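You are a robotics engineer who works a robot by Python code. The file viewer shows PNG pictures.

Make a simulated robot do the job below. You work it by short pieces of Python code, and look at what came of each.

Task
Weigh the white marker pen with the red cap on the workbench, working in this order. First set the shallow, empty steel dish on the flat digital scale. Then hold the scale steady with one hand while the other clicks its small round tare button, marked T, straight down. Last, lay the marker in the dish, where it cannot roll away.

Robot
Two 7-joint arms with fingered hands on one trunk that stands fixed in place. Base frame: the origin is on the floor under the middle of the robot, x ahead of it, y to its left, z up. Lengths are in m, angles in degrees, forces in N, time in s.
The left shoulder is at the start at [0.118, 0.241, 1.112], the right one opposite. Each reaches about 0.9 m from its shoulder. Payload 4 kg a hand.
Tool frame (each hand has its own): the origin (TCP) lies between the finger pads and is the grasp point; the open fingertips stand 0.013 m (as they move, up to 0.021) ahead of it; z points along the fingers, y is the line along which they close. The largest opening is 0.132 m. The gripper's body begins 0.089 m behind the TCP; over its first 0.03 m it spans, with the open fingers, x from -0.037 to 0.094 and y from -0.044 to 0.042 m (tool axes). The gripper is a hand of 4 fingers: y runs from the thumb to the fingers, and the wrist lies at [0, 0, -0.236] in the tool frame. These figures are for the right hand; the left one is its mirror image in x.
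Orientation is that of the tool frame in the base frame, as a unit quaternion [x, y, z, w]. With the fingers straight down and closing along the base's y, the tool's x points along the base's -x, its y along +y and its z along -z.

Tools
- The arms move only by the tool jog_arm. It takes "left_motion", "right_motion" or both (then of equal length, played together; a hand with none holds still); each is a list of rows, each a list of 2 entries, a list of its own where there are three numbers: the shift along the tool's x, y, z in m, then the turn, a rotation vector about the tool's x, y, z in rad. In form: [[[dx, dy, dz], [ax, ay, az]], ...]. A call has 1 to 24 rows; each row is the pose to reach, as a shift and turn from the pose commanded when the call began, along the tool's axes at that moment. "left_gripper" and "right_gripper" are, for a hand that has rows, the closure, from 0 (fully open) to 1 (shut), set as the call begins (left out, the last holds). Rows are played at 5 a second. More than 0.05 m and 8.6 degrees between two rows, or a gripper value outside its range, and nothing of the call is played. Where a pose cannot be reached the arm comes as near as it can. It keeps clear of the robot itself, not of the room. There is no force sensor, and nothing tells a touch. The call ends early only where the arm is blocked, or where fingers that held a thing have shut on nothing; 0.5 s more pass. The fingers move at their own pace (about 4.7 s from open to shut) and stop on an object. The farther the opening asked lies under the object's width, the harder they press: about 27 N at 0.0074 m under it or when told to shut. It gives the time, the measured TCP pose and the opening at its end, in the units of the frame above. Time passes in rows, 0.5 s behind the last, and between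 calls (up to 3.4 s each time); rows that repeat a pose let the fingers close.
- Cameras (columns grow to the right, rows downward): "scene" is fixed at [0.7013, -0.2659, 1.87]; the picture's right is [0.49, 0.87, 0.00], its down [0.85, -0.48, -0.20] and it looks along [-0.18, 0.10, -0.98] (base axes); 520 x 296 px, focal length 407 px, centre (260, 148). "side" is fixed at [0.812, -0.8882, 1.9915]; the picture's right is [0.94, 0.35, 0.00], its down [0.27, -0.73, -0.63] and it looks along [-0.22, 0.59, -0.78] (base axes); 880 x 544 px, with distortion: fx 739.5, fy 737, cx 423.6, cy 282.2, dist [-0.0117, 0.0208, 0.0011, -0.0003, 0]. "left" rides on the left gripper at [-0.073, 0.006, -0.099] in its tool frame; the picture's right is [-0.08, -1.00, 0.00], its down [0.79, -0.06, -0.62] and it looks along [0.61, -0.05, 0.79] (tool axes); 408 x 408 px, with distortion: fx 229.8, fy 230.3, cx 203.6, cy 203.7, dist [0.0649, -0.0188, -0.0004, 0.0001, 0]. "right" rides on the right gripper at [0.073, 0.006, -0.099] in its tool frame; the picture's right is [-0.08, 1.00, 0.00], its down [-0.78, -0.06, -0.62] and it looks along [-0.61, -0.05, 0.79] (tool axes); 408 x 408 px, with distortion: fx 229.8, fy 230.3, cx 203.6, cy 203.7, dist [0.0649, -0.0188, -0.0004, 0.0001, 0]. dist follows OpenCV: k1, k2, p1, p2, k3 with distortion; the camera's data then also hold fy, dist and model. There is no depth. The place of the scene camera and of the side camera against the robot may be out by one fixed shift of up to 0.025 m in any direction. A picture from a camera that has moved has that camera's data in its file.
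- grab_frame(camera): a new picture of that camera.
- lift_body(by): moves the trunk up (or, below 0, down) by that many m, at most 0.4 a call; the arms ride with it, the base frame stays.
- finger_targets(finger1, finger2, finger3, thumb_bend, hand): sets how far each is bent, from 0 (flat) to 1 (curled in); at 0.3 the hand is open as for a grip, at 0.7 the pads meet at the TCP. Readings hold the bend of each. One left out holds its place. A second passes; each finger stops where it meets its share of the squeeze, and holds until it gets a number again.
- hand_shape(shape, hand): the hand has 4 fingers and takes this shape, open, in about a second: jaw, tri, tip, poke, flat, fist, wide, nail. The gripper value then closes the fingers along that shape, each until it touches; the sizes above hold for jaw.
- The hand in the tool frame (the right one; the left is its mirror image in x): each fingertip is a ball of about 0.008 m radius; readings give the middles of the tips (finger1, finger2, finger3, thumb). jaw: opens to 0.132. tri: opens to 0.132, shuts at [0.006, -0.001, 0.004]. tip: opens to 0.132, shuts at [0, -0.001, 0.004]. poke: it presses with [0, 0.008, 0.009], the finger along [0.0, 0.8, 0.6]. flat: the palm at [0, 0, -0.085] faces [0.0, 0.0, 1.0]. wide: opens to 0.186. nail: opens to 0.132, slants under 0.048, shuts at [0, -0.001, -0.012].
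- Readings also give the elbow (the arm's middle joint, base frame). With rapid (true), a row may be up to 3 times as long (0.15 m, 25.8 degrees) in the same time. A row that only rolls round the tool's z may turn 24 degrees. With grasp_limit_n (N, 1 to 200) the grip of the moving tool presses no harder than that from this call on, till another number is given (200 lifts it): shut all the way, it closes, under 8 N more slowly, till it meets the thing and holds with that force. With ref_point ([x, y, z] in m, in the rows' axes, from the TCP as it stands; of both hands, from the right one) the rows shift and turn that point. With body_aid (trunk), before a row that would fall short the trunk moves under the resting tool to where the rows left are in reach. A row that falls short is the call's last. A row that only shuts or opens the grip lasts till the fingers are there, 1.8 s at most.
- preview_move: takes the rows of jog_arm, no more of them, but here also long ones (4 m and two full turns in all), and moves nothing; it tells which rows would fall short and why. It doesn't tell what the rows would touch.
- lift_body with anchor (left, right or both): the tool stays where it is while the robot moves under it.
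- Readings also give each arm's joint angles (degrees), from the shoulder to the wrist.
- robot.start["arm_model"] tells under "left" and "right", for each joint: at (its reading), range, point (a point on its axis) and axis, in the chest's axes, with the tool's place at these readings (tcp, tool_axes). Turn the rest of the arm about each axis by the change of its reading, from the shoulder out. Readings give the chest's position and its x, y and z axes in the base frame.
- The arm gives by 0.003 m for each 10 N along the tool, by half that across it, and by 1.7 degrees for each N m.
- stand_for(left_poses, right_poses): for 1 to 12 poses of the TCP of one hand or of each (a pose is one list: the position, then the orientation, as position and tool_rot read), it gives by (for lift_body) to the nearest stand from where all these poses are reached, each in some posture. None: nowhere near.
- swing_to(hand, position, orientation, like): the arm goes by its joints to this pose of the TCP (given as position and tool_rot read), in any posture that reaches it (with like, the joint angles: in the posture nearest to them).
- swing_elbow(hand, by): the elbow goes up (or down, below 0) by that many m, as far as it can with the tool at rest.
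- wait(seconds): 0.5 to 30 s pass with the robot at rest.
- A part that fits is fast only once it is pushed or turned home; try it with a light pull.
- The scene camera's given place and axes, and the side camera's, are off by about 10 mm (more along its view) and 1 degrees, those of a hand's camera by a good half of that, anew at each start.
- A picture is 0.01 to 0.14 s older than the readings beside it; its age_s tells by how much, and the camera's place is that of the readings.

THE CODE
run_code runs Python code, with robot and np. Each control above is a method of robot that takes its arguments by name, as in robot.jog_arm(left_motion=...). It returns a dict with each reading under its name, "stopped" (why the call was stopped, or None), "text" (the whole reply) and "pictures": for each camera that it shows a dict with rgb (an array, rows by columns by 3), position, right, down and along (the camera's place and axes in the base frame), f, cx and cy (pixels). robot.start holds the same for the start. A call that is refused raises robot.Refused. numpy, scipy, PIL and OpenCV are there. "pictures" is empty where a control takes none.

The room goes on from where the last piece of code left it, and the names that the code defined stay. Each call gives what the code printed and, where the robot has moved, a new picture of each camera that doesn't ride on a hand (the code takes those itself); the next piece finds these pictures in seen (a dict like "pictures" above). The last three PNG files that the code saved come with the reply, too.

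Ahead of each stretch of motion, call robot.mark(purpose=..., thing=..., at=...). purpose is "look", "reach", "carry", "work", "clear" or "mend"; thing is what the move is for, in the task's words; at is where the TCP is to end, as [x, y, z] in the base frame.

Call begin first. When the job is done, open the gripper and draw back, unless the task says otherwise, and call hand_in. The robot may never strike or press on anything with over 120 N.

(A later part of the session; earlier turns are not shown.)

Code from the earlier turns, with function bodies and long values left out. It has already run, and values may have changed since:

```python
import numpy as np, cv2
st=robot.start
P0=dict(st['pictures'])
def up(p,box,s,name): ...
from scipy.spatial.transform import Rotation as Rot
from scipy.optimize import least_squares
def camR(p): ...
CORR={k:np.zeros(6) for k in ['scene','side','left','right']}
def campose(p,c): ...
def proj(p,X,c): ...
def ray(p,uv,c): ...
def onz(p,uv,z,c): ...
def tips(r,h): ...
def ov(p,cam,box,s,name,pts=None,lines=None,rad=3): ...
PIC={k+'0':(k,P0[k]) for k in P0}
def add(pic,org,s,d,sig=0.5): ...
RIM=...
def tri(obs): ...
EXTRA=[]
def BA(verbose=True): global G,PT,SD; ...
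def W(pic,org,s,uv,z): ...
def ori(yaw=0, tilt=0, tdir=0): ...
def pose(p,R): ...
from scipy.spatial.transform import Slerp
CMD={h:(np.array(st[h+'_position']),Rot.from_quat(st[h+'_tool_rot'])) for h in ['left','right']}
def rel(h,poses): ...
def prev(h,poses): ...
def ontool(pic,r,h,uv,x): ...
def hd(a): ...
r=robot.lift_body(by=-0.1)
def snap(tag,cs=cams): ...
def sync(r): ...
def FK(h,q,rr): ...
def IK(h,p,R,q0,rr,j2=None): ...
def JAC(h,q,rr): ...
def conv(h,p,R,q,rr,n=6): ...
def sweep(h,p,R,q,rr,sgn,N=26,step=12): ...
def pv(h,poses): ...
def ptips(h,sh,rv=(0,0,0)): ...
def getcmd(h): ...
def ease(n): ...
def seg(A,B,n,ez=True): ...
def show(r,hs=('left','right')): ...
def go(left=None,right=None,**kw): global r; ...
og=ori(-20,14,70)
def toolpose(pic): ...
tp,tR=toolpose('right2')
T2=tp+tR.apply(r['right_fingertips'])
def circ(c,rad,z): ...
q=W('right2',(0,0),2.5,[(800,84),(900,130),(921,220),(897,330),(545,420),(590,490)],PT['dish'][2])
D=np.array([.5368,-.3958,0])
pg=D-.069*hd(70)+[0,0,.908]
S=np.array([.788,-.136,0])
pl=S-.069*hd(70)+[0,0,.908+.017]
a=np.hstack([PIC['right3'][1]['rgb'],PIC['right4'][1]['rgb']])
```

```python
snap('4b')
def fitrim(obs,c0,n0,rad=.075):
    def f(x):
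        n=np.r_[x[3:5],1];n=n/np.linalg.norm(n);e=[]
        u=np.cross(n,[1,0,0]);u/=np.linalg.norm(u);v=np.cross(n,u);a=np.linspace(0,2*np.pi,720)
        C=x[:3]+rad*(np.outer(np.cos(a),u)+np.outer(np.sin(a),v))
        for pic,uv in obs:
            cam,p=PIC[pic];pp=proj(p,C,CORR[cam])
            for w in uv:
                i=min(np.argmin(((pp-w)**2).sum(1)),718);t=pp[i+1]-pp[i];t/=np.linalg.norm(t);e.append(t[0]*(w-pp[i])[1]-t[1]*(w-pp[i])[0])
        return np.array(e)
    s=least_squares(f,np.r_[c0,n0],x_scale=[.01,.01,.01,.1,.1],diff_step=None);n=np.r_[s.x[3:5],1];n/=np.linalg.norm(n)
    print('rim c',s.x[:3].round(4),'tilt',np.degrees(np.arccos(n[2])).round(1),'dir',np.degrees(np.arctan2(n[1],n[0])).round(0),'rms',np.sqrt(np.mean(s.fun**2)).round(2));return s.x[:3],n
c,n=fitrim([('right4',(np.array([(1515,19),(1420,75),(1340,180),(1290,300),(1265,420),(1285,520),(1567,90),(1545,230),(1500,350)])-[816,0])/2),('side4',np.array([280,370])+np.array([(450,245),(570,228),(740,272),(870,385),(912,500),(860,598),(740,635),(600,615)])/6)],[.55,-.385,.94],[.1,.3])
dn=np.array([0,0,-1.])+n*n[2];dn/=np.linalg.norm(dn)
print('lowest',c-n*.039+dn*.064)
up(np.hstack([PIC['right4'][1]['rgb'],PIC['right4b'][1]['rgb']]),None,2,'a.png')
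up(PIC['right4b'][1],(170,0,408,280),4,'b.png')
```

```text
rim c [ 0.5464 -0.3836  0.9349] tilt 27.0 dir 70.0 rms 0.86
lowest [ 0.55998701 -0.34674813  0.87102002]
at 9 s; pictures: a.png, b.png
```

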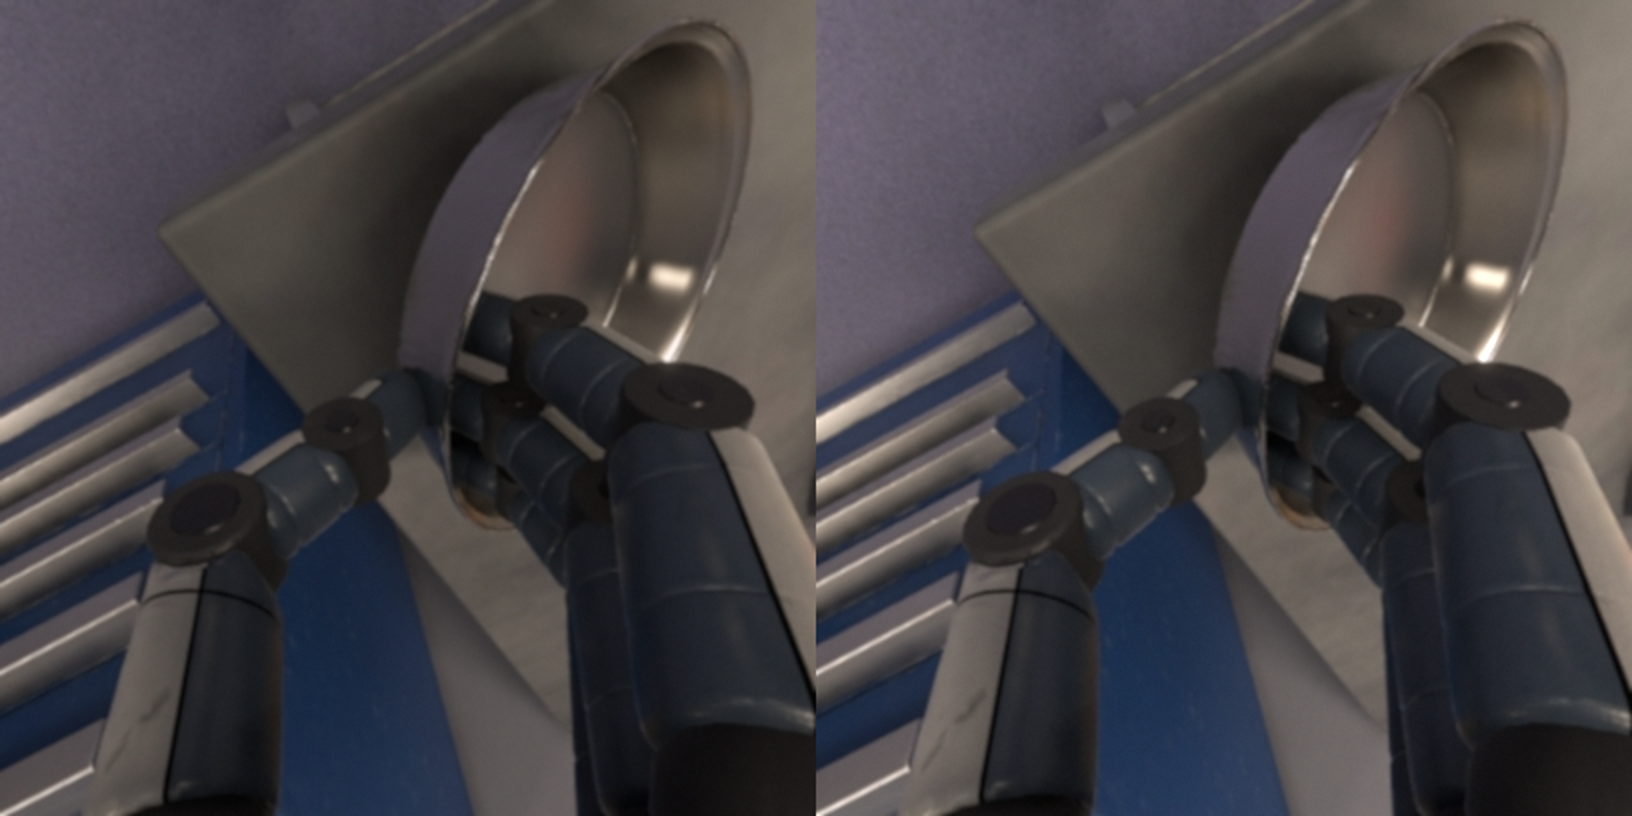

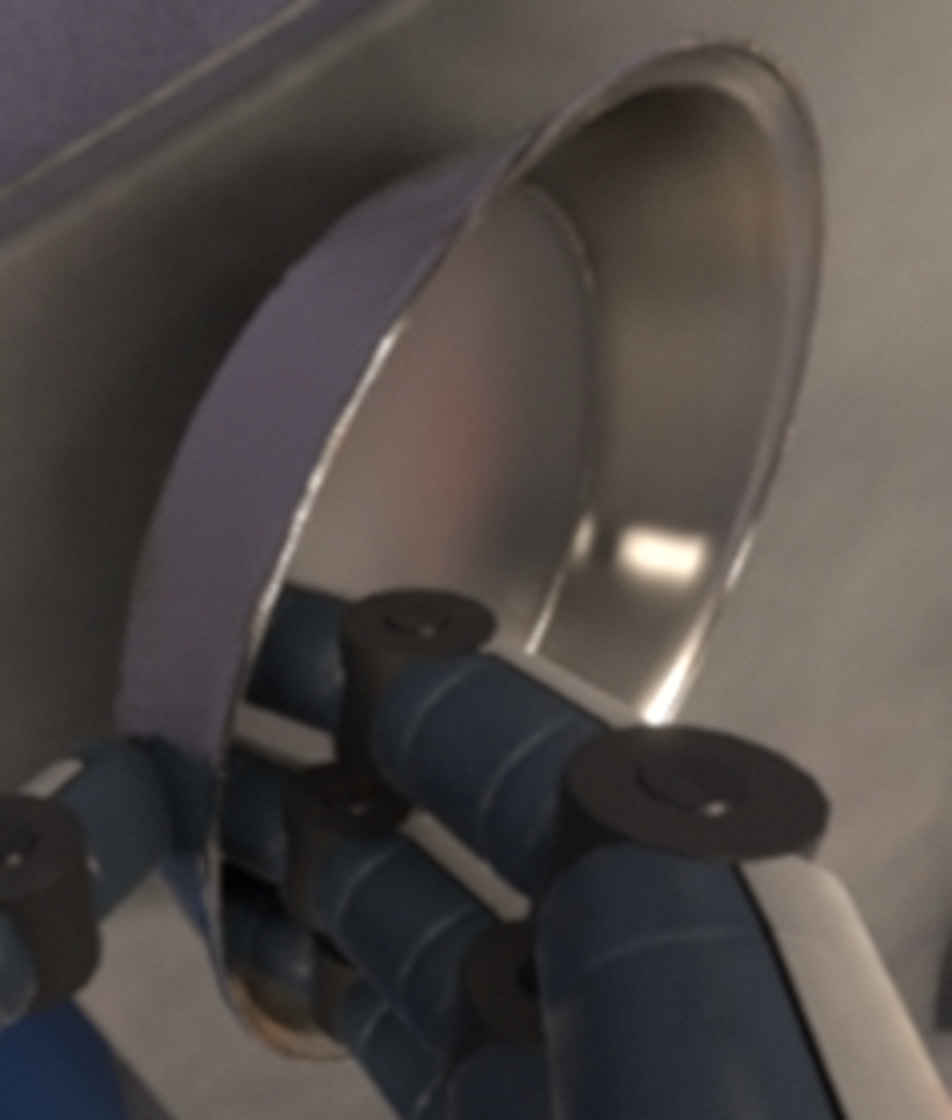

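```python
o2=ori(-20,38,70)
p1=pg+[.035,.045,.065]
A=CMD['right']
rows=seg(A,(p1,o2),7)
rows=[(A[0]+(p1-A[0])*[s*s,s*s,s],R_) for s,(p_,R_) in zip(ease(7),rows)]
o3=ori(-20,28,70)
chain=rows+[(p1+(pl+[0,0,.04]-p1)*s+[0,0,.03*np.sin(np.pi*s)]+.03*hd(135)*np.sin(np.pi*s),o2) for s in np.linspace(.125,1,8)]+[(pl,o3),(pl+[0,-.01,.04],o3),([.72,-.215,.91],ori(-45,20,45))]
print(pv('right',chain))
robot.mark(purpose='carry',thing='steel dish',at=[float(v) for v in pl])
go(right=rows)
snap('5')
up(np.hstack([PIC['right4'][1]['rgb'],PIC['right5'][1]['rgb']]),None,2,'a.png')
up(PIC['side5'][1],(310,350,470,500),6,'b.png')
```

```text
right hand would fall short: row 18 (row 18: the arm would meet the robot's body; short by 0.054 m and 20.0 degrees; another posture of the arm reache
t 11.2 stopped None
  right_position: [0.5488, -0.4153, 0.9751]
  right_tool_rot: [0.164, 0.931, 0.32, 0.055]
  right_opening: 0.0024
  right_shape: jaw
  right_bend: [0.66, 0.7, 0.67, 0.72]
  right_fingertips: [[0.0226, 0.0137, 0.0059], [-0.0005, 0.0076, 0.006], [-0.0232, 0.0124, 0.0057], [-0.0002, -0.0053, 0.0011]]
  right_joint angles: [163.5, 3.1, -57.5, 99.6, 60.4, -91.1, -148.5]
  right_elbow: [0.3959, -0.2842, 1.3007]
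  right joints allow a turn about the tool's z of: [330.0, -20.0]
  trunk travel left (down, up): [-0.076, 0.275]
  chest position: [0.1401, -0.0002, 1.0658]
at 11 s; pictures: scene, side, a.png, b.png
```

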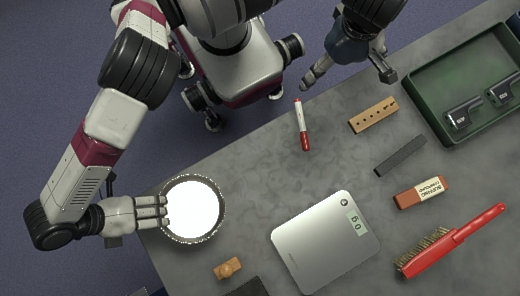

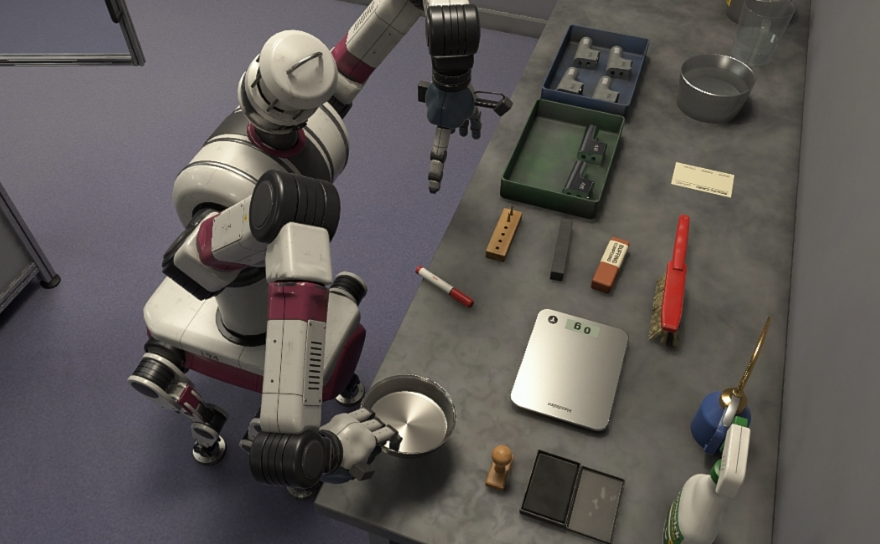

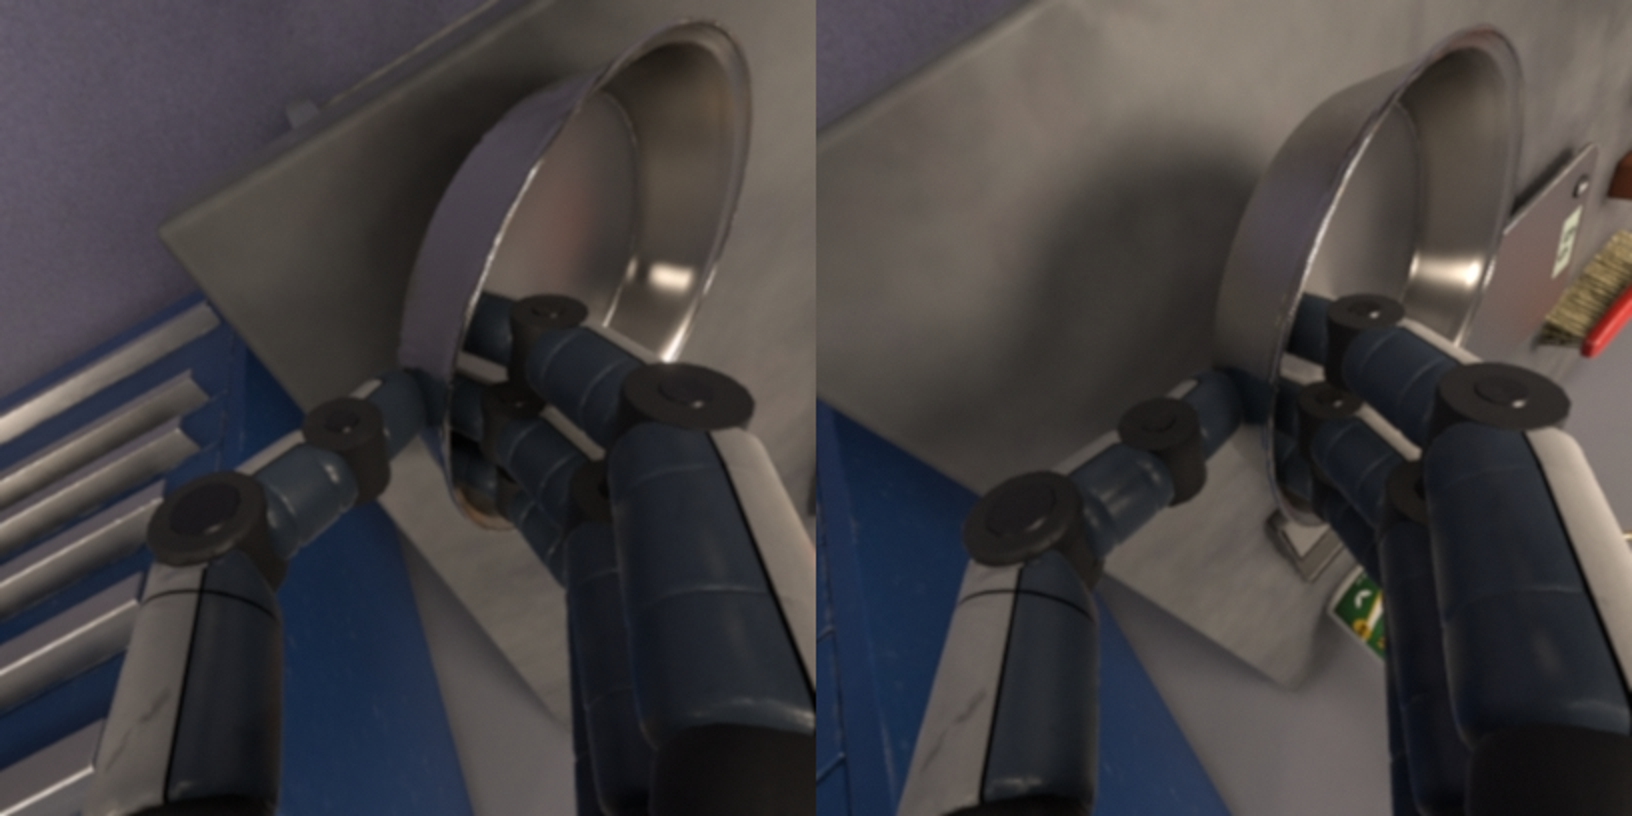

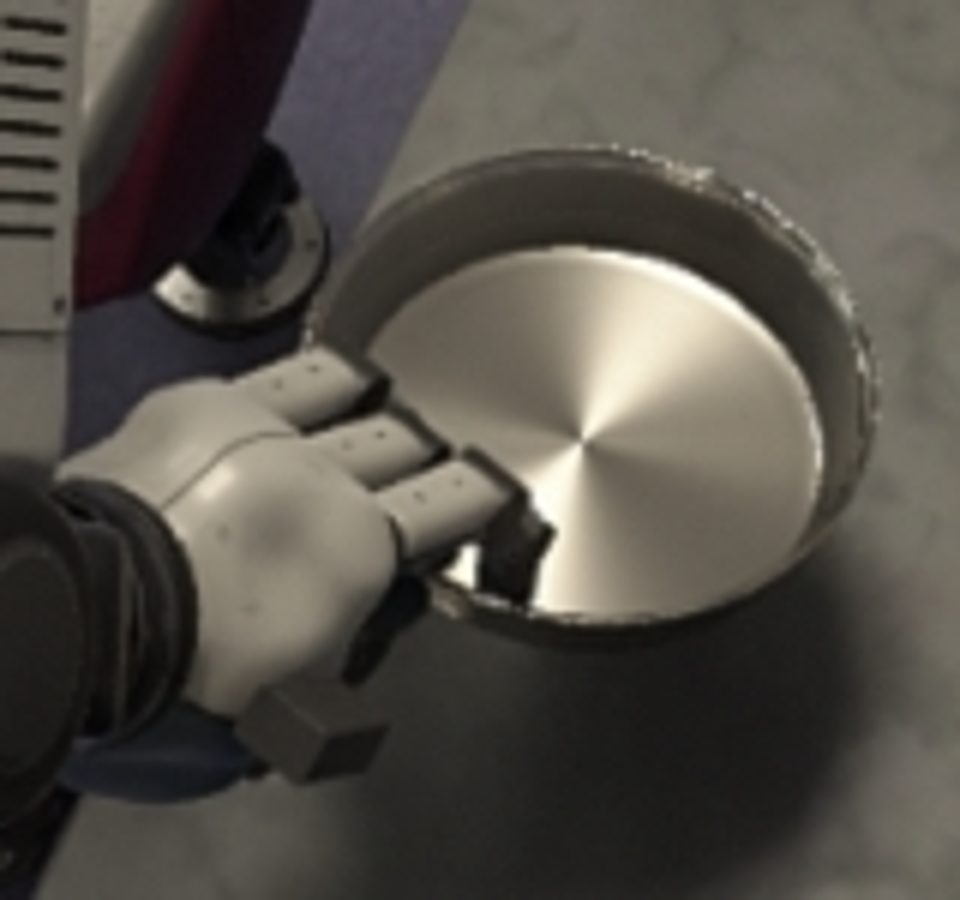

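```python
c,n=fitrim([('right5',(np.array([(1480,25),(1410,85),(1350,175),(1300,290),(1272,400),(1285,510),(1523,100),(1505,230),(1472,335)])-[816,0])/2),('side5',np.array([310,350])+np.array([(310,325),(400,200),(600,148),(770,210),(865,340),(860,480),(740,598),(600,622),(470,595)])/6)],[.575,-.35,.97],[.05,.15])
print(c-CMD['right'][0])
snap('5b',['right']);print(np.abs(PIC['right5b'][1]['rgb'].astype(int)-PIC['right5'][1]['rgb']).mean())
p1=CMD['right'][0]
for y2,t2 in [(-20,38),(-20,32),(-30,38),(-40,38),(-45,32)]:
    oe=ori(y2,t2,90+y2);pl=S-.069*hd(90+y2)+[0,0,.925];sl=Slerp([0,1],Rot.concatenate([o2,oe]))
    chain=[(p1+(pl+[0,0,.04]-p1)*s+[0,0,.035*np.sin(np.pi*s)]+.03*hd(135)*np.sin(np.pi*s),sl(s)) for s in np.linspace(.1,1,10)]+[(pl,oe),(pl+[0,-.01,.04],oe),([.73,-.21,.96],ori(-30,30,60)),([.72,-.215,.91],ori(-30,30,60))]
    print(y2,t2,pv('right',chain))
```

```text
rim c [ 0.5724 -0.3481  0.9805] tilt 8.9 dir 66.0 rms 0.93
[0.02421168 0.06749249 0.00751234]
2.6926602748942714
-20 38 right hand would fall short: row 13 (row 13: the arm would meet the robot's body; short by 0.023 m and 8.0 degrees; another posture of the arm reaches
-20 32 right hand would fall short: row 13 (row 13: the arm would meet the robot's body; short by 0.016 m and 4.0 degrees; another posture of the arm reaches
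-30 38 right hand would fall short: row 13 (row 13: the arm would meet the robot's body; short by 0.009 m and 3.0 degrees; another posture of the arm reaches
-40 38 every row is in reach
-45 32 right hand would fall short: row 6, 7, 8, 9, 10 (row 6: the arm would meet the robot's body; short by 0.029 m and 2.0 degrees; another posture of the
at 11 s; pictures: scene, side
```

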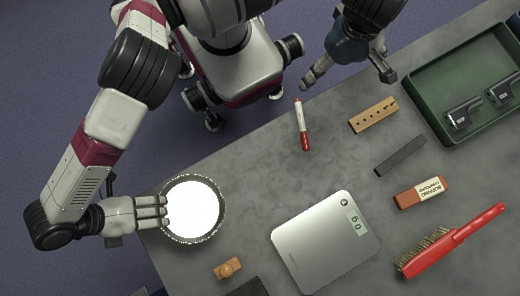

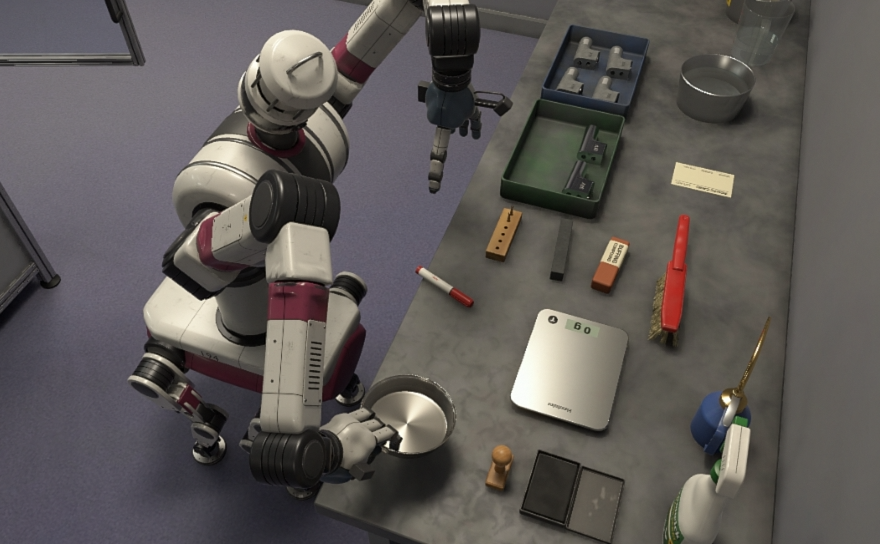

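```python
S=np.array([.7885,-.134,0]);pl=S-.069*hd(70)+[0,0,.925]
rows=[(p1+(pl+[0,0,.042]-p1)*s+[0,0,.038*np.sin(np.pi*s)]+.03*hd(135)*np.sin(np.pi*s),o2) for s in ease(16)]
robot.mark(purpose='carry',thing='steel dish',at=[float(v) for v in pl])
go(right=rows)
snap('6')
up(PIC['right6'][1],None,2.5,'a.png')
up(PIC['side6'][1],(470,280,650,450),6,'b.png');up(PIC['scene6'][1],(250,170,400,296),7,'c.png')
```

```text
t 14.8 stopped None
  right_position: [0.7657, -0.1983, 0.966]
  right_tool_rot: [0.163, 0.932, 0.32, 0.054]
  right_opening: 0.0013
  right_shape: jaw
  right_bend: [0.67, 0.7, 0.68, 0.72]
  right_fingertips: [[0.0227, 0.0131, 0.006], [-0.0005, 0.0076, 0.006], [-0.0232, 0.0124, 0.0057], [0.0004, -0.0057, 0.0014]]
  right_joint angles: [149.4, -13.7, -41.9, 70.3, 79.8, -84.3, -111.9]
  right_elbow: [0.4528, -0.179, 1.2268]
  right joints allow a turn about the tool's z of: [280.0, -60.0]
  trunk travel left (down, up): [-0.076, 0.275]
  chest position: [0.1402, -0.0002, 1.0658]
at 15 s; pictures: scene, side, a.png, b.png, c.png
```

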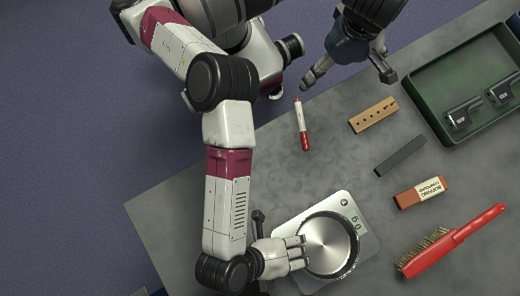

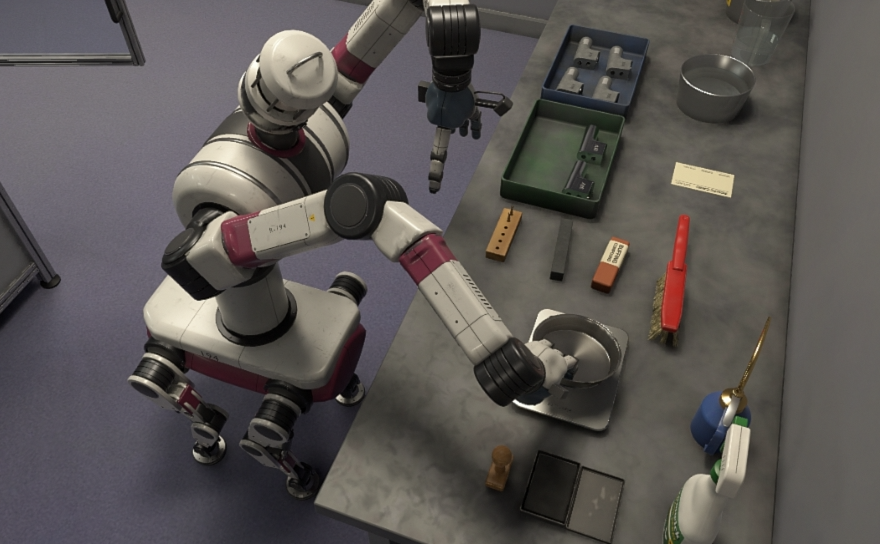

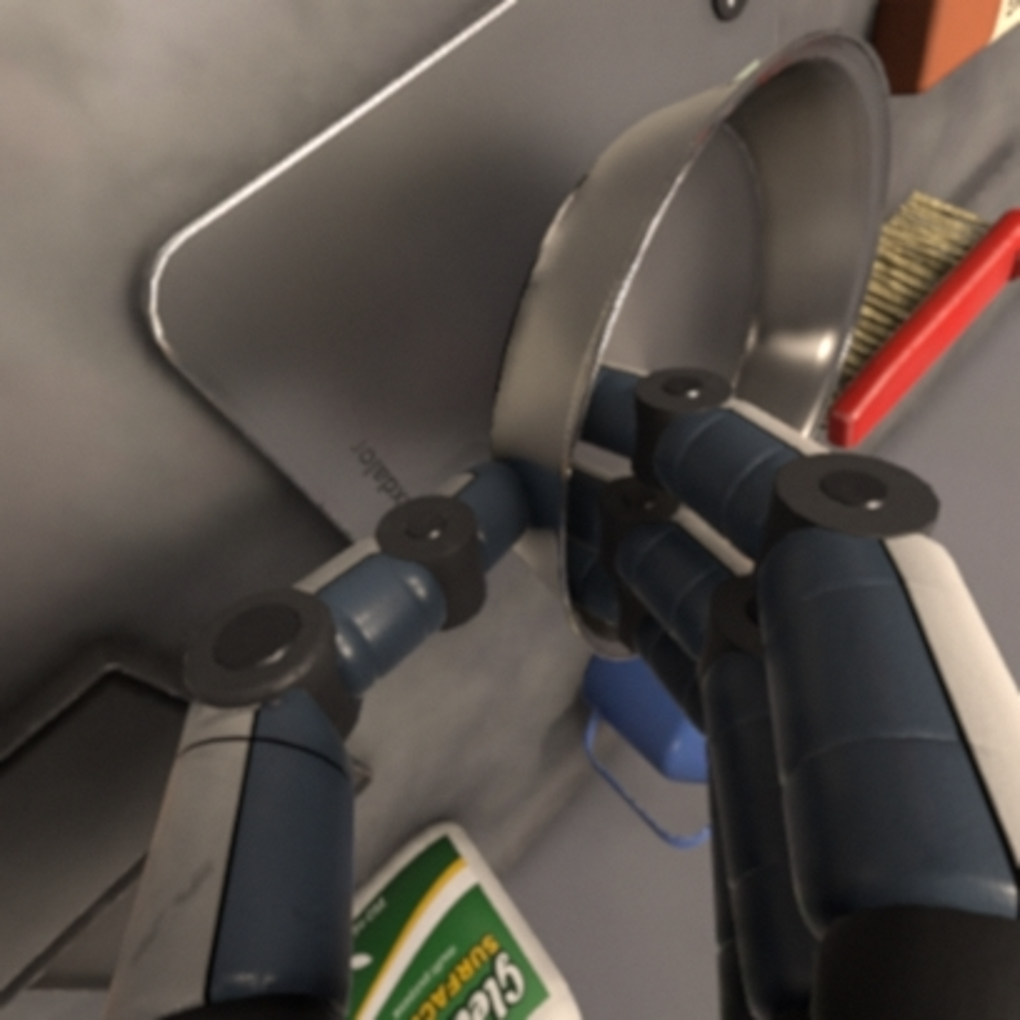

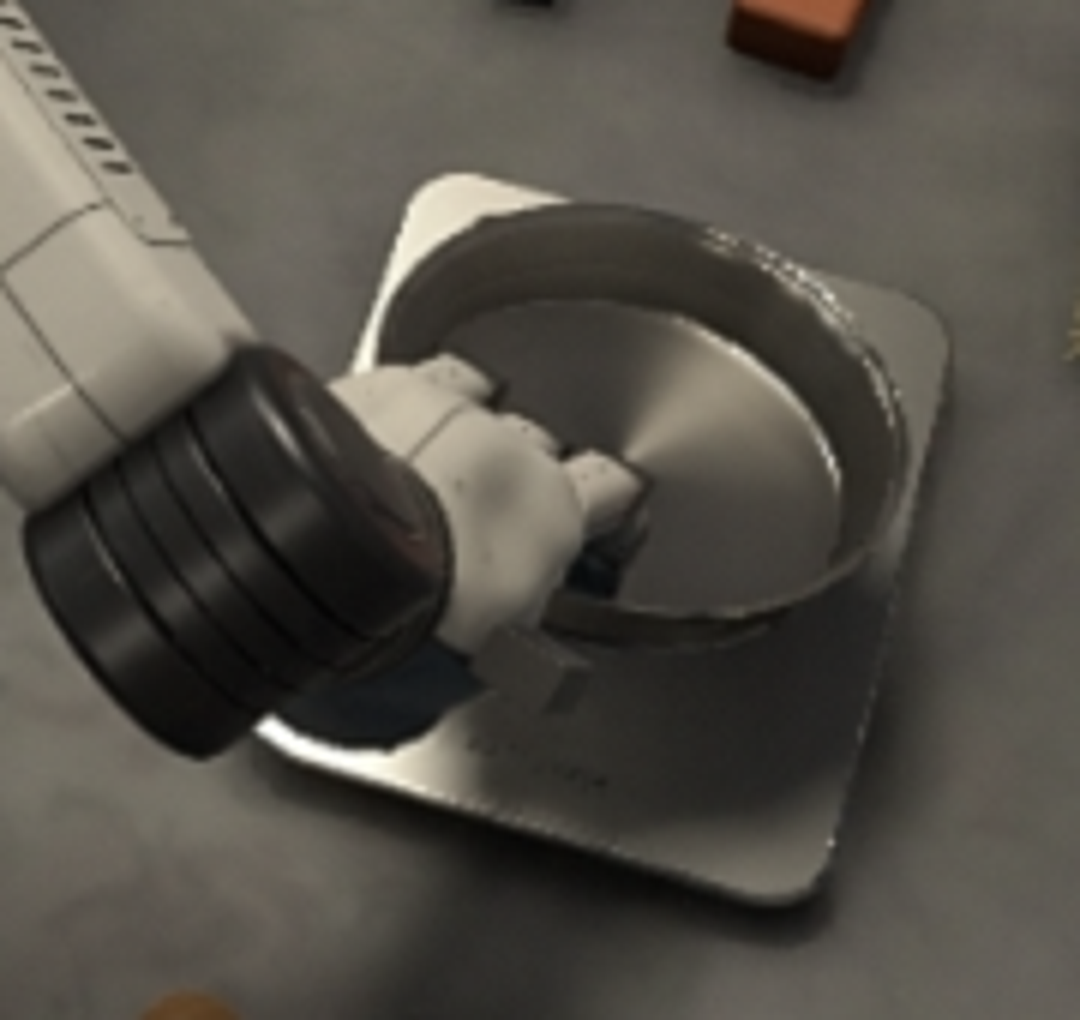

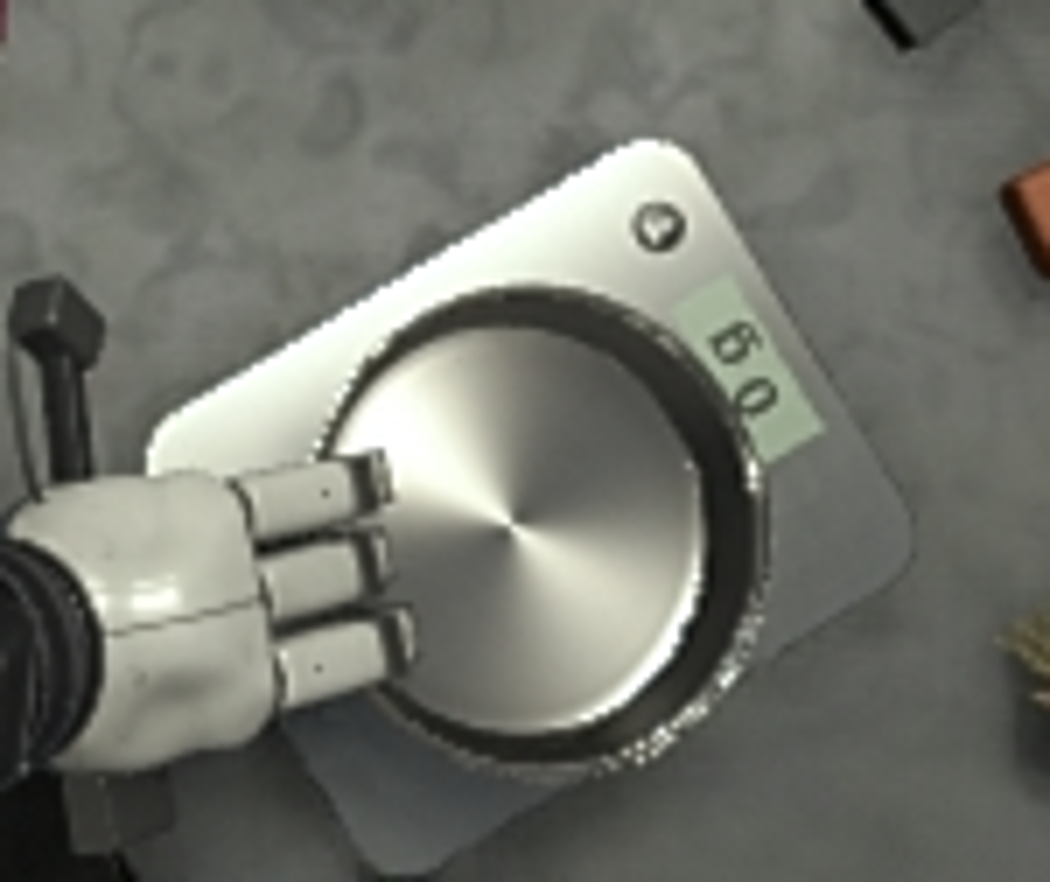

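```python
add('right6',(0,0),2.5,dict(T=(731,2),i1=(103,657)),1.3)
add('right5',(-408,0),2,dict(T=(1583,185)),1.2)
def A_(org,s,uv): return np.array(org)+np.array(uv)/s
SE_x=[('right6',A_((0,0),2.5,[(190,226),(508,0)])),('side0',A_((490,290),6,[(283,160),(128,615)])),('scene0',A_((260,80),5,[(385,557),(72,747)]))]
SE_y=[('right6',A_((0,0),2.5,[(185,378),(350,542)])),('side0',A_((490,290),6,[(175,695),(620,833)])),('scene0',A_((260,80),5,[(56,795),(205,1058)]))]
def scale_edges(X,g,C):
    e=[]
    for L,k in ((SE_x,0),(SE_y,1)):
        v=np.concatenate([onz(PIC[pic][1],uv,X['d1'][2]-.0005,C[PIC[pic][0]])[:,k] for pic,uv in L]);e.append((v-v.mean())/.001)
    e.append([(X['T'][2]-X['d1'][2]-.002)/.001])
    return np.concatenate(e)
EXTRA[:]=[scale_edges]
BA(False)
for n in ['dish','T','d1','mk_mid','t_c','i1']: print(n,PT[n].round(4),SD[n].round(4))
for L in (SE_x,SE_y):
    for pic,uv in L: print(pic,W(pic,(0,0),1,uv,PT['d1'][2]).round(4).tolist())
c,n=fitrim([('right6',np.array([(835,31),(745,92),(672,190),(606,330),(566,480),(578,640),(889,130),(872,270),(832,420)])/2.5),('side6',A_((470,280),6,[(385,320),(470,225),(610,204),(770,260),(890,400),(890,520),(790,605),(680,618),(570,597)])),('scene6',A_((250,170),7,[(325,440),(400,328),(530,284),(670,335),(762,480),(745,660),(640,758),(500,772),(410,730)]))],[.79,-.13,.97],[.05,.2])
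dn=np.array([0,0,-1.])+n*n[2];dn/=np.linalg.norm(dn)
print('floor centre',tri([('side6',A_((470,280),6,(626,460))),('scene6',A_((250,170),7,(513,524)))]),c-n*.031)
print('lowest',c-n*.034+dn*.065,'highest bottom',c-n*.034-dn*.065)
def circ3(c,n,rad):
    u=np.cross(n,[1,0,0]);u/=np.linalg.norm(u);v=np.cross(n,u);a=np.linspace(0,2*np.pi,90);return c+rad*(np.outer(np.cos(a),u)+np.outer(np.sin(a),v))
ov(PIC['right6'][1],'right',None,2.5,'a.png',None,[circ3(c,n,.075),circ3(c-n*.034,n,.066)])
```

```text
res side0 [ 0.5059068  -0.0425      1.21960001] [ 0.4 -2. ]
 res scene0 [ 0.5059068  -0.0425      1.21960001] [ 1.3 -2.1]
 res right6 T [ 0.7 -5.1]
 res right5 T [-3.1  3.3]
cost 68.66596969643896 224
scene [ 5.6 -7.4 -4.3] [0.77 0.68 0.6 ]
side [ 0.6 -8.5  4.6] [ 0.95 -0.43  0.81]
left [-3.5  1.5  8.9] [-0.7  -0.45  0.06]
right [-3.3 -4.4 -1.5] [ 0.23 -0.16  0.48]
table z, edge x, slope, rim z, rim r [ 0.8794  0.4689  0.0025  0.9202  0.0749 -0.0018  0.0055  0.0024] [0.0017 0.0011 0.0029 0.001  0.0003]
dish [ 0.5365 -0.3962  0.8899] [0.0007 0.0005 0.0015]
T [ 0.7349 -0.0353  0.8985] [0.0011 0.0014 0.0014]
d1 [ 0.7593 -0.0219  0.8963] [0.0012 0.0013 0.0013]
mk_mid [ 0.5351 -0.0273  0.891 ] [0.0012 0.0014 0.0031]
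t_c [ 0.4674 -0.4973  0.8787] [0.0007 0.0007 0.0015]
i1 [ 0.7754 -0.2971  0.8888] [0.001  0.0007 0.0012]
right6 [[0.7043, -0.2078, 0.8963], [0.7045, -0.114, 0.8963]]
side0 [[0.705, -0.0364, 0.8963], [0.7049, -0.2097, 0.8963]]
scene0 [[0.7034, -0.0349, 0.8963], [0.7047, -0.2115, 0.8963]]
right6 [[0.7271, -0.2305, 0.8963], [0.7956, -0.2306, 0.8963]]
side0 [[0.7245, -0.2304, 0.8963], [0.8513, -0.2311, 0.8963]]
scene0 [[0.7199, -0.2293, 0.8963], [0.8556, -0.2301, 0.8963]]
rim c [ 0.7902 -0.1339  0.9721] tilt 7.7 dir 72.0 rms 0.9
floor centre [ 0.78941642 -0.13673     0.94635982] [ 0.78893446 -0.13781813  0.94141702]
lowest [ 0.80880876 -0.07696736  0.92974669] highest bottom [ 0.76881091 -0.19943205  0.9471413 ]
at 15 s; pictures: a.png
```

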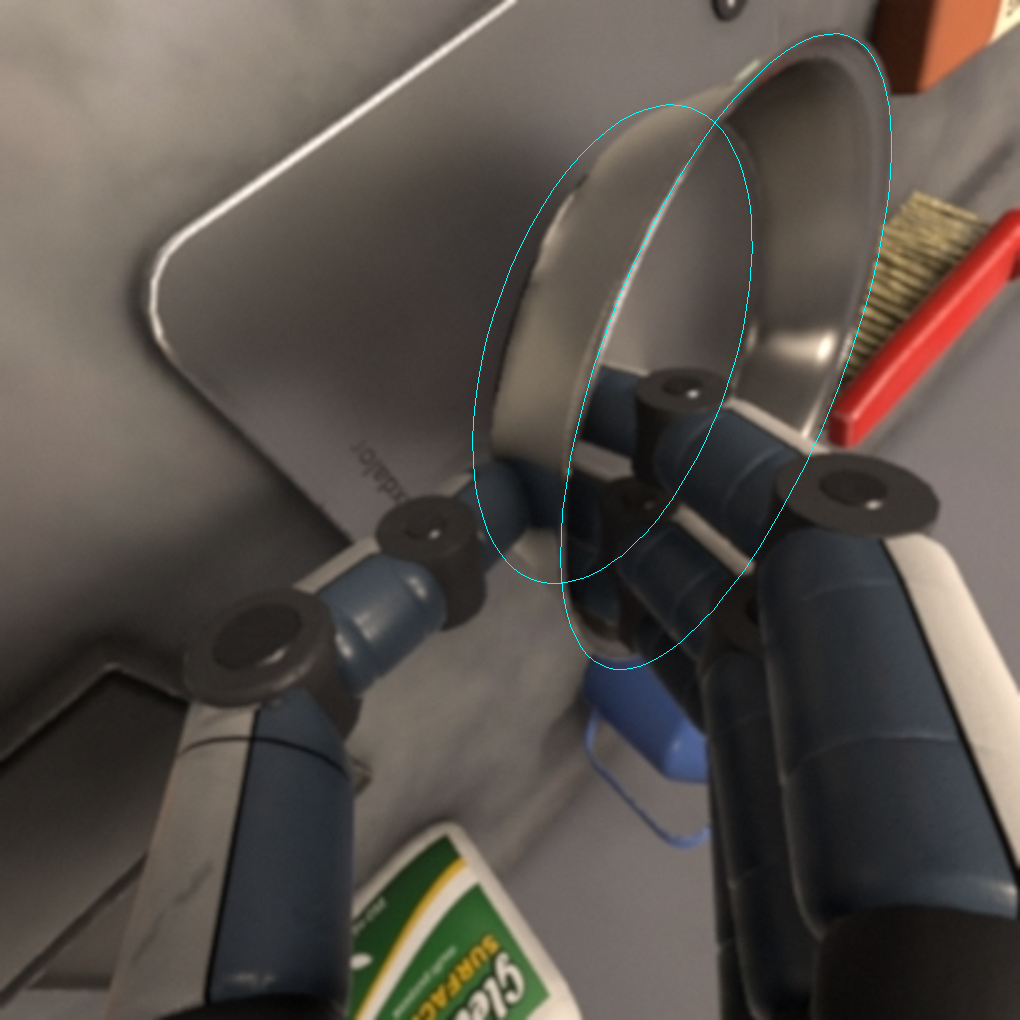

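```python
pl=CMD['right'][0].copy();pl[2]=.9228;pl[1]+=.002;pl[0]+=.001
robot.mark(purpose='carry',thing='steel dish',at=[float(v) for v in pl])
A=CMD['right']
go(right=[(A[0]+(pl-A[0])*s,o2) for s in [.18,.42,.63,.78,.88,.95,1]])
snap('7')
Sd=pl+.068*hd(70)
ov(PIC['right7'][1],'right',None,2.5,'a.png',None,[circ(Sd,.075,.937)])
ov(PIC['side7'][1],'side',(470,280,650,450),6,'b.png',None,[circ(Sd,.075,.937)]);ov(PIC['scene7'][1],'scene',(250,170,400,296),7,'c.png',None,[circ(Sd,.075,.937)])
```

```text
t 16.5 stopped None
  right_position: [0.7658, -0.1987, 0.9238]
  right_tool_rot: [0.164, 0.931, 0.321, 0.057]
  right_opening: 0.0013
  right_shape: jaw
  right_bend: [0.68, 0.7, 0.68, 0.71]
  right_fingertips: [[0.0231, 0.0121, 0.0054], [0.0002, 0.0072, 0.0056], [-0.0224, 0.0105, 0.0048], [-0.0005, -0.007, 0.0033]]
  right_joint angles: [145.7, -13.8, -41.1, 72.0, 82.3, -81.3, -115.8]
  right_elbow: [0.4575, -0.1789, 1.2123]
  right joints allow a turn about the tool's z of: [280.0, -60.0]
  trunk travel left (down, up): [-0.076, 0.275]
  chest position: [0.1391, -0.0002, 1.066]
at 16 s; pictures: scene, side, a.png, b.png, c.png
```

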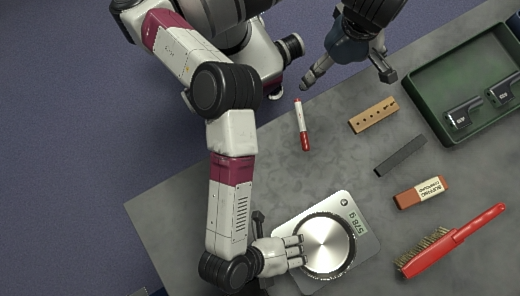

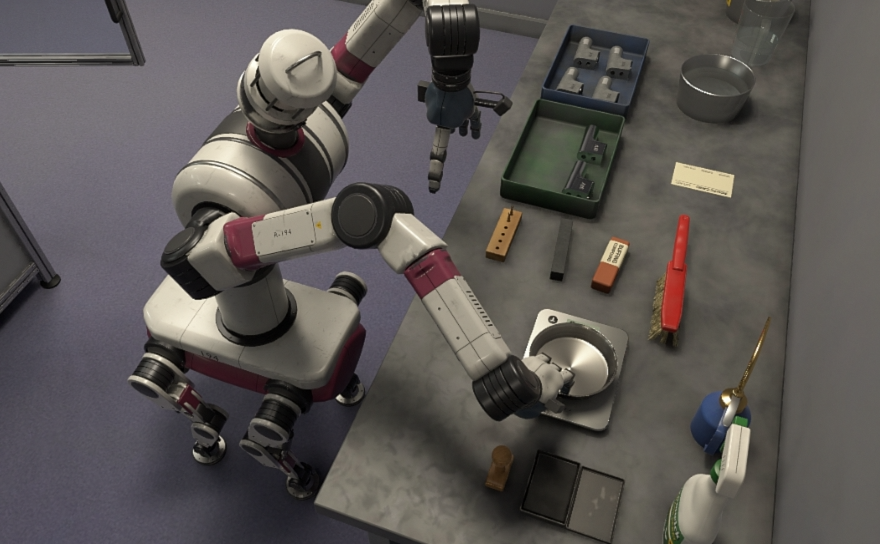

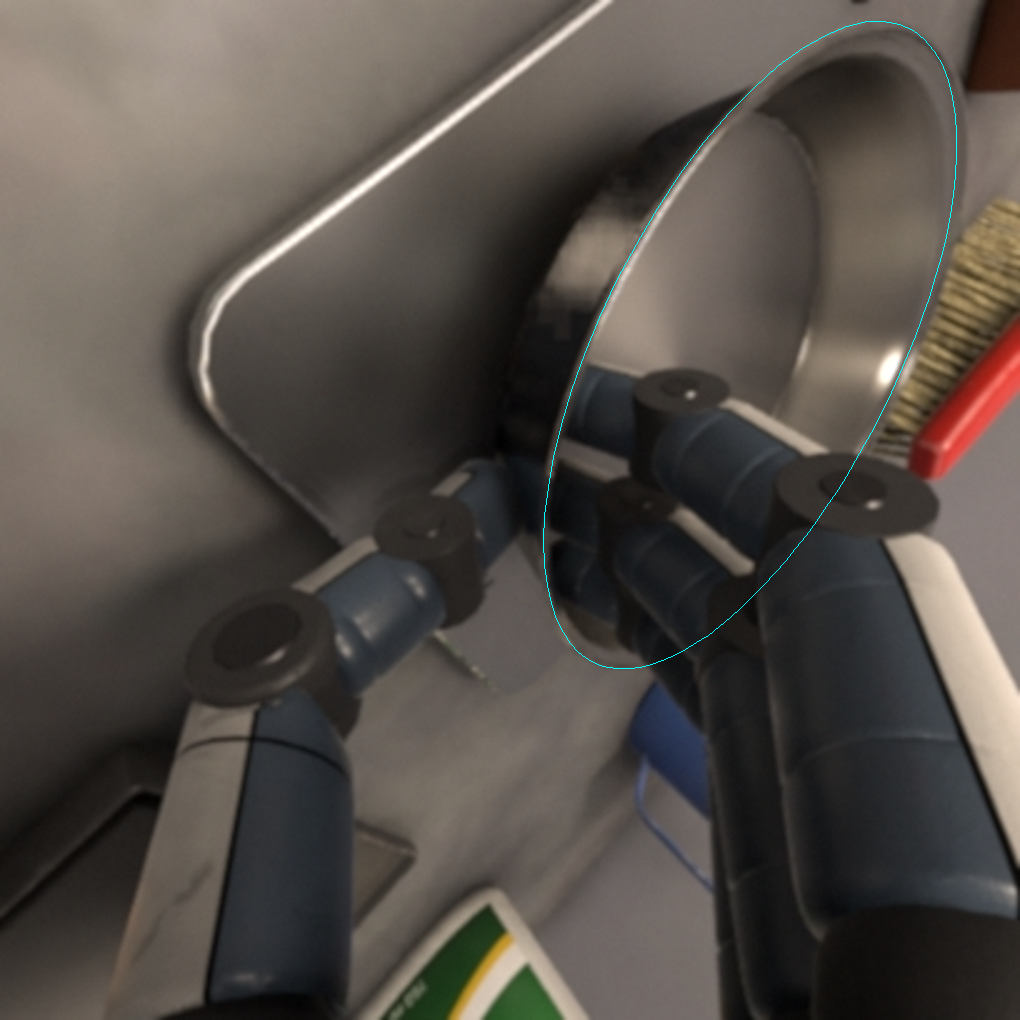

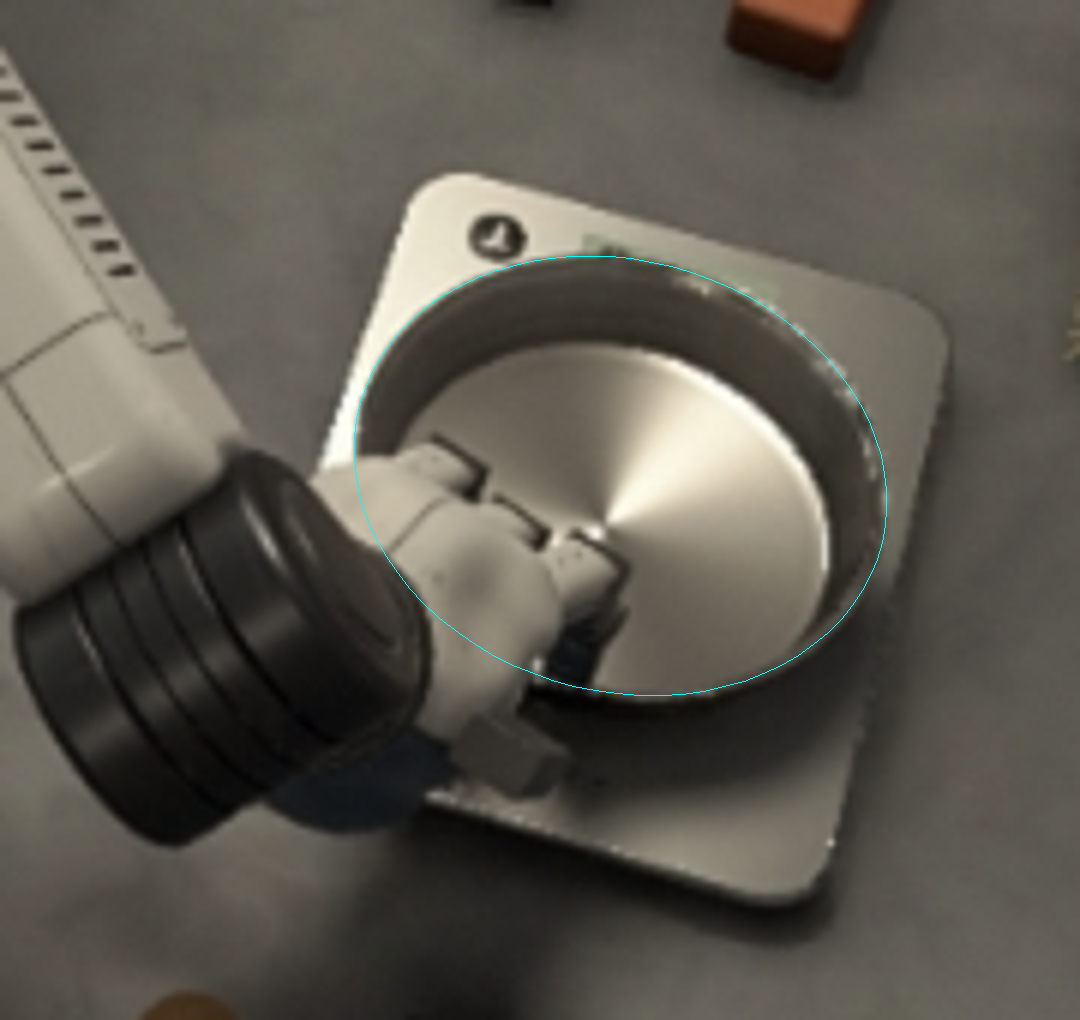

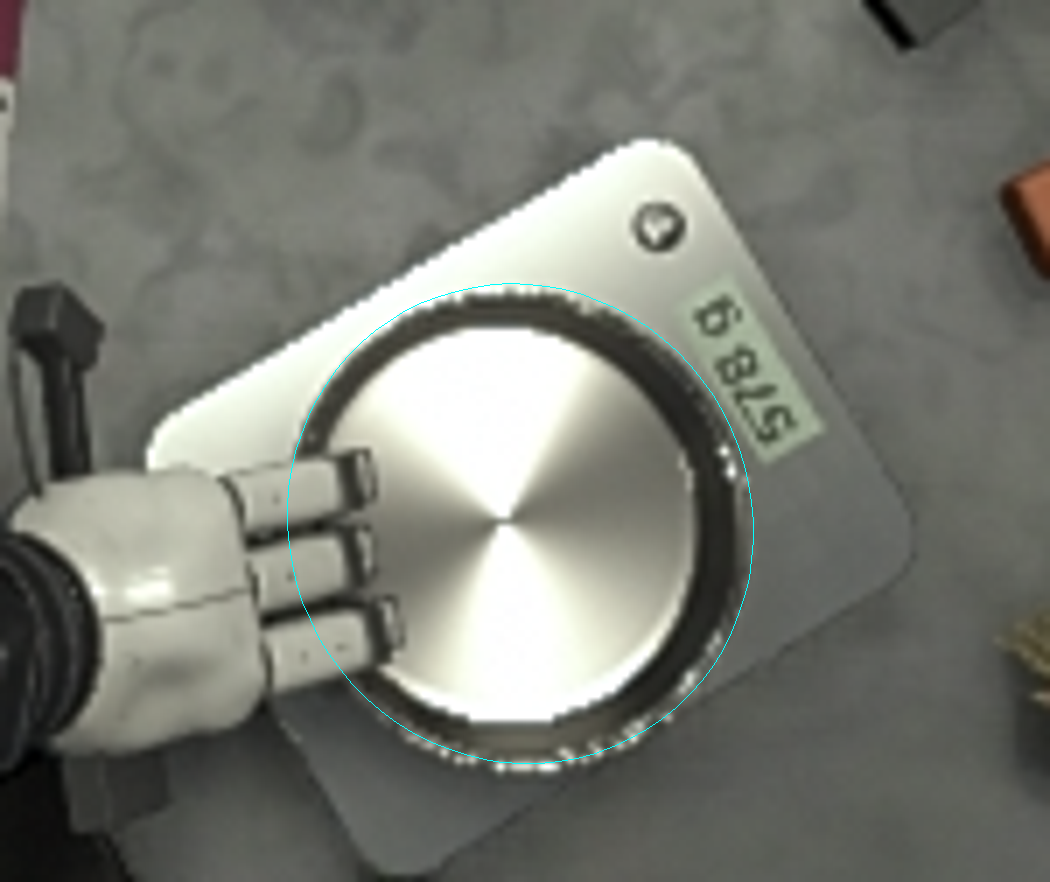

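```python
upv=np.array([0,0,.966])-.259*hd(70)
robot.mark(purpose='clear',thing='steel dish',at=[float(v) for v in pl+.06*upv])
go(right=[(pl+[0,0,.001],o2)],right_gripper=0.78)
snap('8')
ov(PIC['right8'][1],'right',None,2.5,'a.png',None,[circ(Sd,.075,.937)])
ov(PIC['scene8'][1],'scene',(250,170,400,296),7,'c.png',None,[circ(Sd,.075,.937)])
CN=np.array([.7045,-.2305,0]);ph=CN+.0226*hd(45)+.0105*hd(135)+[0,0,.896];oh=ori(45)
A=(pl+.05*upv,o2)
print(ph)
print(pv('right',[A]+seg(A,(ph+[0,0,.06],oh),10)+[(ph,oh)]))
print(pv('right',[A]+seg(A,(ph+[0,0,.06],ori(-135)),10)+[(ph,ori(-135))]))
q0=conv('right',A[0],A[1],np.array(r['right_joint angles']),r)
qs=q0
for p_,R_ in seg(A,(ph+[0,0,.07],oh),6): qs=conv('right',p_,R_,qs,r)
print(q0.round(0))
for q in sweep('right',ph+[0,0,.07],oh,qs,r,1,N=18,step=16):
    path=np.array([FK('right',q0+(q-q0)*s,r)[0] for s in np.linspace(0,1,9)])
    print(q.round(0),FK('right',q,r)[2][3].round(3),path[4].round(3),path[:,2].min().round(3))
```

```text
t 18.0 stopped None
  right_position: [0.7652, -0.196, 0.9238]
  right_tool_rot: [0.163, 0.931, 0.323, 0.056]
  right_opening: 0.0284
  right_shape: jaw
  right_bend: [0.61, 0.61, 0.61, 0.62]
  right_fingertips: [[0.0235, 0.0206, 0.005], [-0.0003, 0.0228, 0.005], [-0.0229, 0.0225, 0.0049], [-0.0004, -0.0206, 0.0028]]
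  right_joint angles: [145.9, -13.9, -40.9, 72.3, 82.4, -81.3, -115.9]
  right_elbow: [0.4567, -0.1788, 1.2152]
  right joints allow a turn about the tool's z of: [280.0, -60.0]
  trunk travel left (down, up): [-0.076, 0.275]
  chest position: [0.1395, 0.0, 1.0657]
[ 0.71305599 -0.20709477  0.896     ]
every row is in reach
every row is in reach
[ 150.  -13.  -43.   71.   80.  -85. -113.]
[ 151.  -30.  -49.   70.   54.  -83. -161.] [ 0.419 -0.088  1.222] [ 0.734 -0.203  0.959] 0.959
[ 155.  -26.  -38.   70.   45.  -79. -158.] [ 0.414 -0.107  1.244] [ 0.732 -0.2    0.959] 0.959
[ 159.  -22.  -29.   70.   36.  -75. -153.] [ 0.411 -0.129  1.263] [ 0.729 -0.199  0.958] 0.957
[ 161.  -16.  -19.   70.   26.  -71. -147.] [ 0.408 -0.154  1.277] [ 0.724 -0.201  0.954] 0.954
[ 162.  -11.  -10.   70.   16.  -69. -141.] [ 0.407 -0.182  1.287] [ 0.717 -0.203  0.947] 0.947
[ 163.   -5.   -2.   70.    6.  -68. -135.] [ 0.408 -0.21   1.292] [ 0.709 -0.205  0.94 ] 0.94
[ 163.    0.    6.   70.   -5.  -68. -129.] [ 0.41  -0.239  1.293] [ 0.698 -0.207  0.93 ] 0.93
[ 162.    6.   15.   70.  -15.  -69. -122.] [ 0.412 -0.268  1.288] [ 0.686 -0.206  0.92 ] 0.92
[ 160.   11.   24.   70.  -26.  -71. -116.] [ 0.417 -0.295  1.278] [ 0.672 -0.204  0.908] 0.908
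[ 157.   16.   33.   70.  -35.  -74. -111.] [ 0.422 -0.32   1.264] [ 0.655 -0.198  0.897] 0.897
[ 154.   21.   43.   70.  -45.  -78. -106.] [ 0.428 -0.342  1.246] [ 0.638 -0.19   0.885] 0.885
[ 149.   24.   53.   70.  -54.  -83. -102.] [ 0.435 -0.36   1.224] [ 0.619 -0.178  0.875] 0.875
[144.  27.  63.  70. -62. -88. -99.] [ 0.442 -0.374  1.199] [ 0.599 -0.165  0.865] 0.865
[138.  29.  74.  70. -70. -93. -96.] [ 0.449 -0.383  1.174] [ 0.579 -0.15   0.857] 0.857
[132.  30.  86.  70. -77. -99. -94.] [ 0.457 -0.387  1.147] [ 0.559 -0.134  0.851] 0.85
[ 126.   30.   97.   70.  -85. -105.  -94.] [ 0.464 -0.387  1.12 ] [ 0.539 -0.118  0.847] 0.845
[ 120.   29.  108.   70.  -93. -110.  -93.] [ 0.47  -0.382  1.093] [ 0.52  -0.102  0.845] 0.84
[ 114.   27.  119.   70. -101. -116.  -94.] [ 0.476 -0.372  1.068] [ 0.502 -0.088  0.844] 0.838
[ 109.   24.  129.   70. -110. -122.  -96.] [ 0.482 -0.358  1.044] [ 0.487 -0.076  0.844] 0.837
at 18 s; pictures: scene, side, a.png, c.png
```

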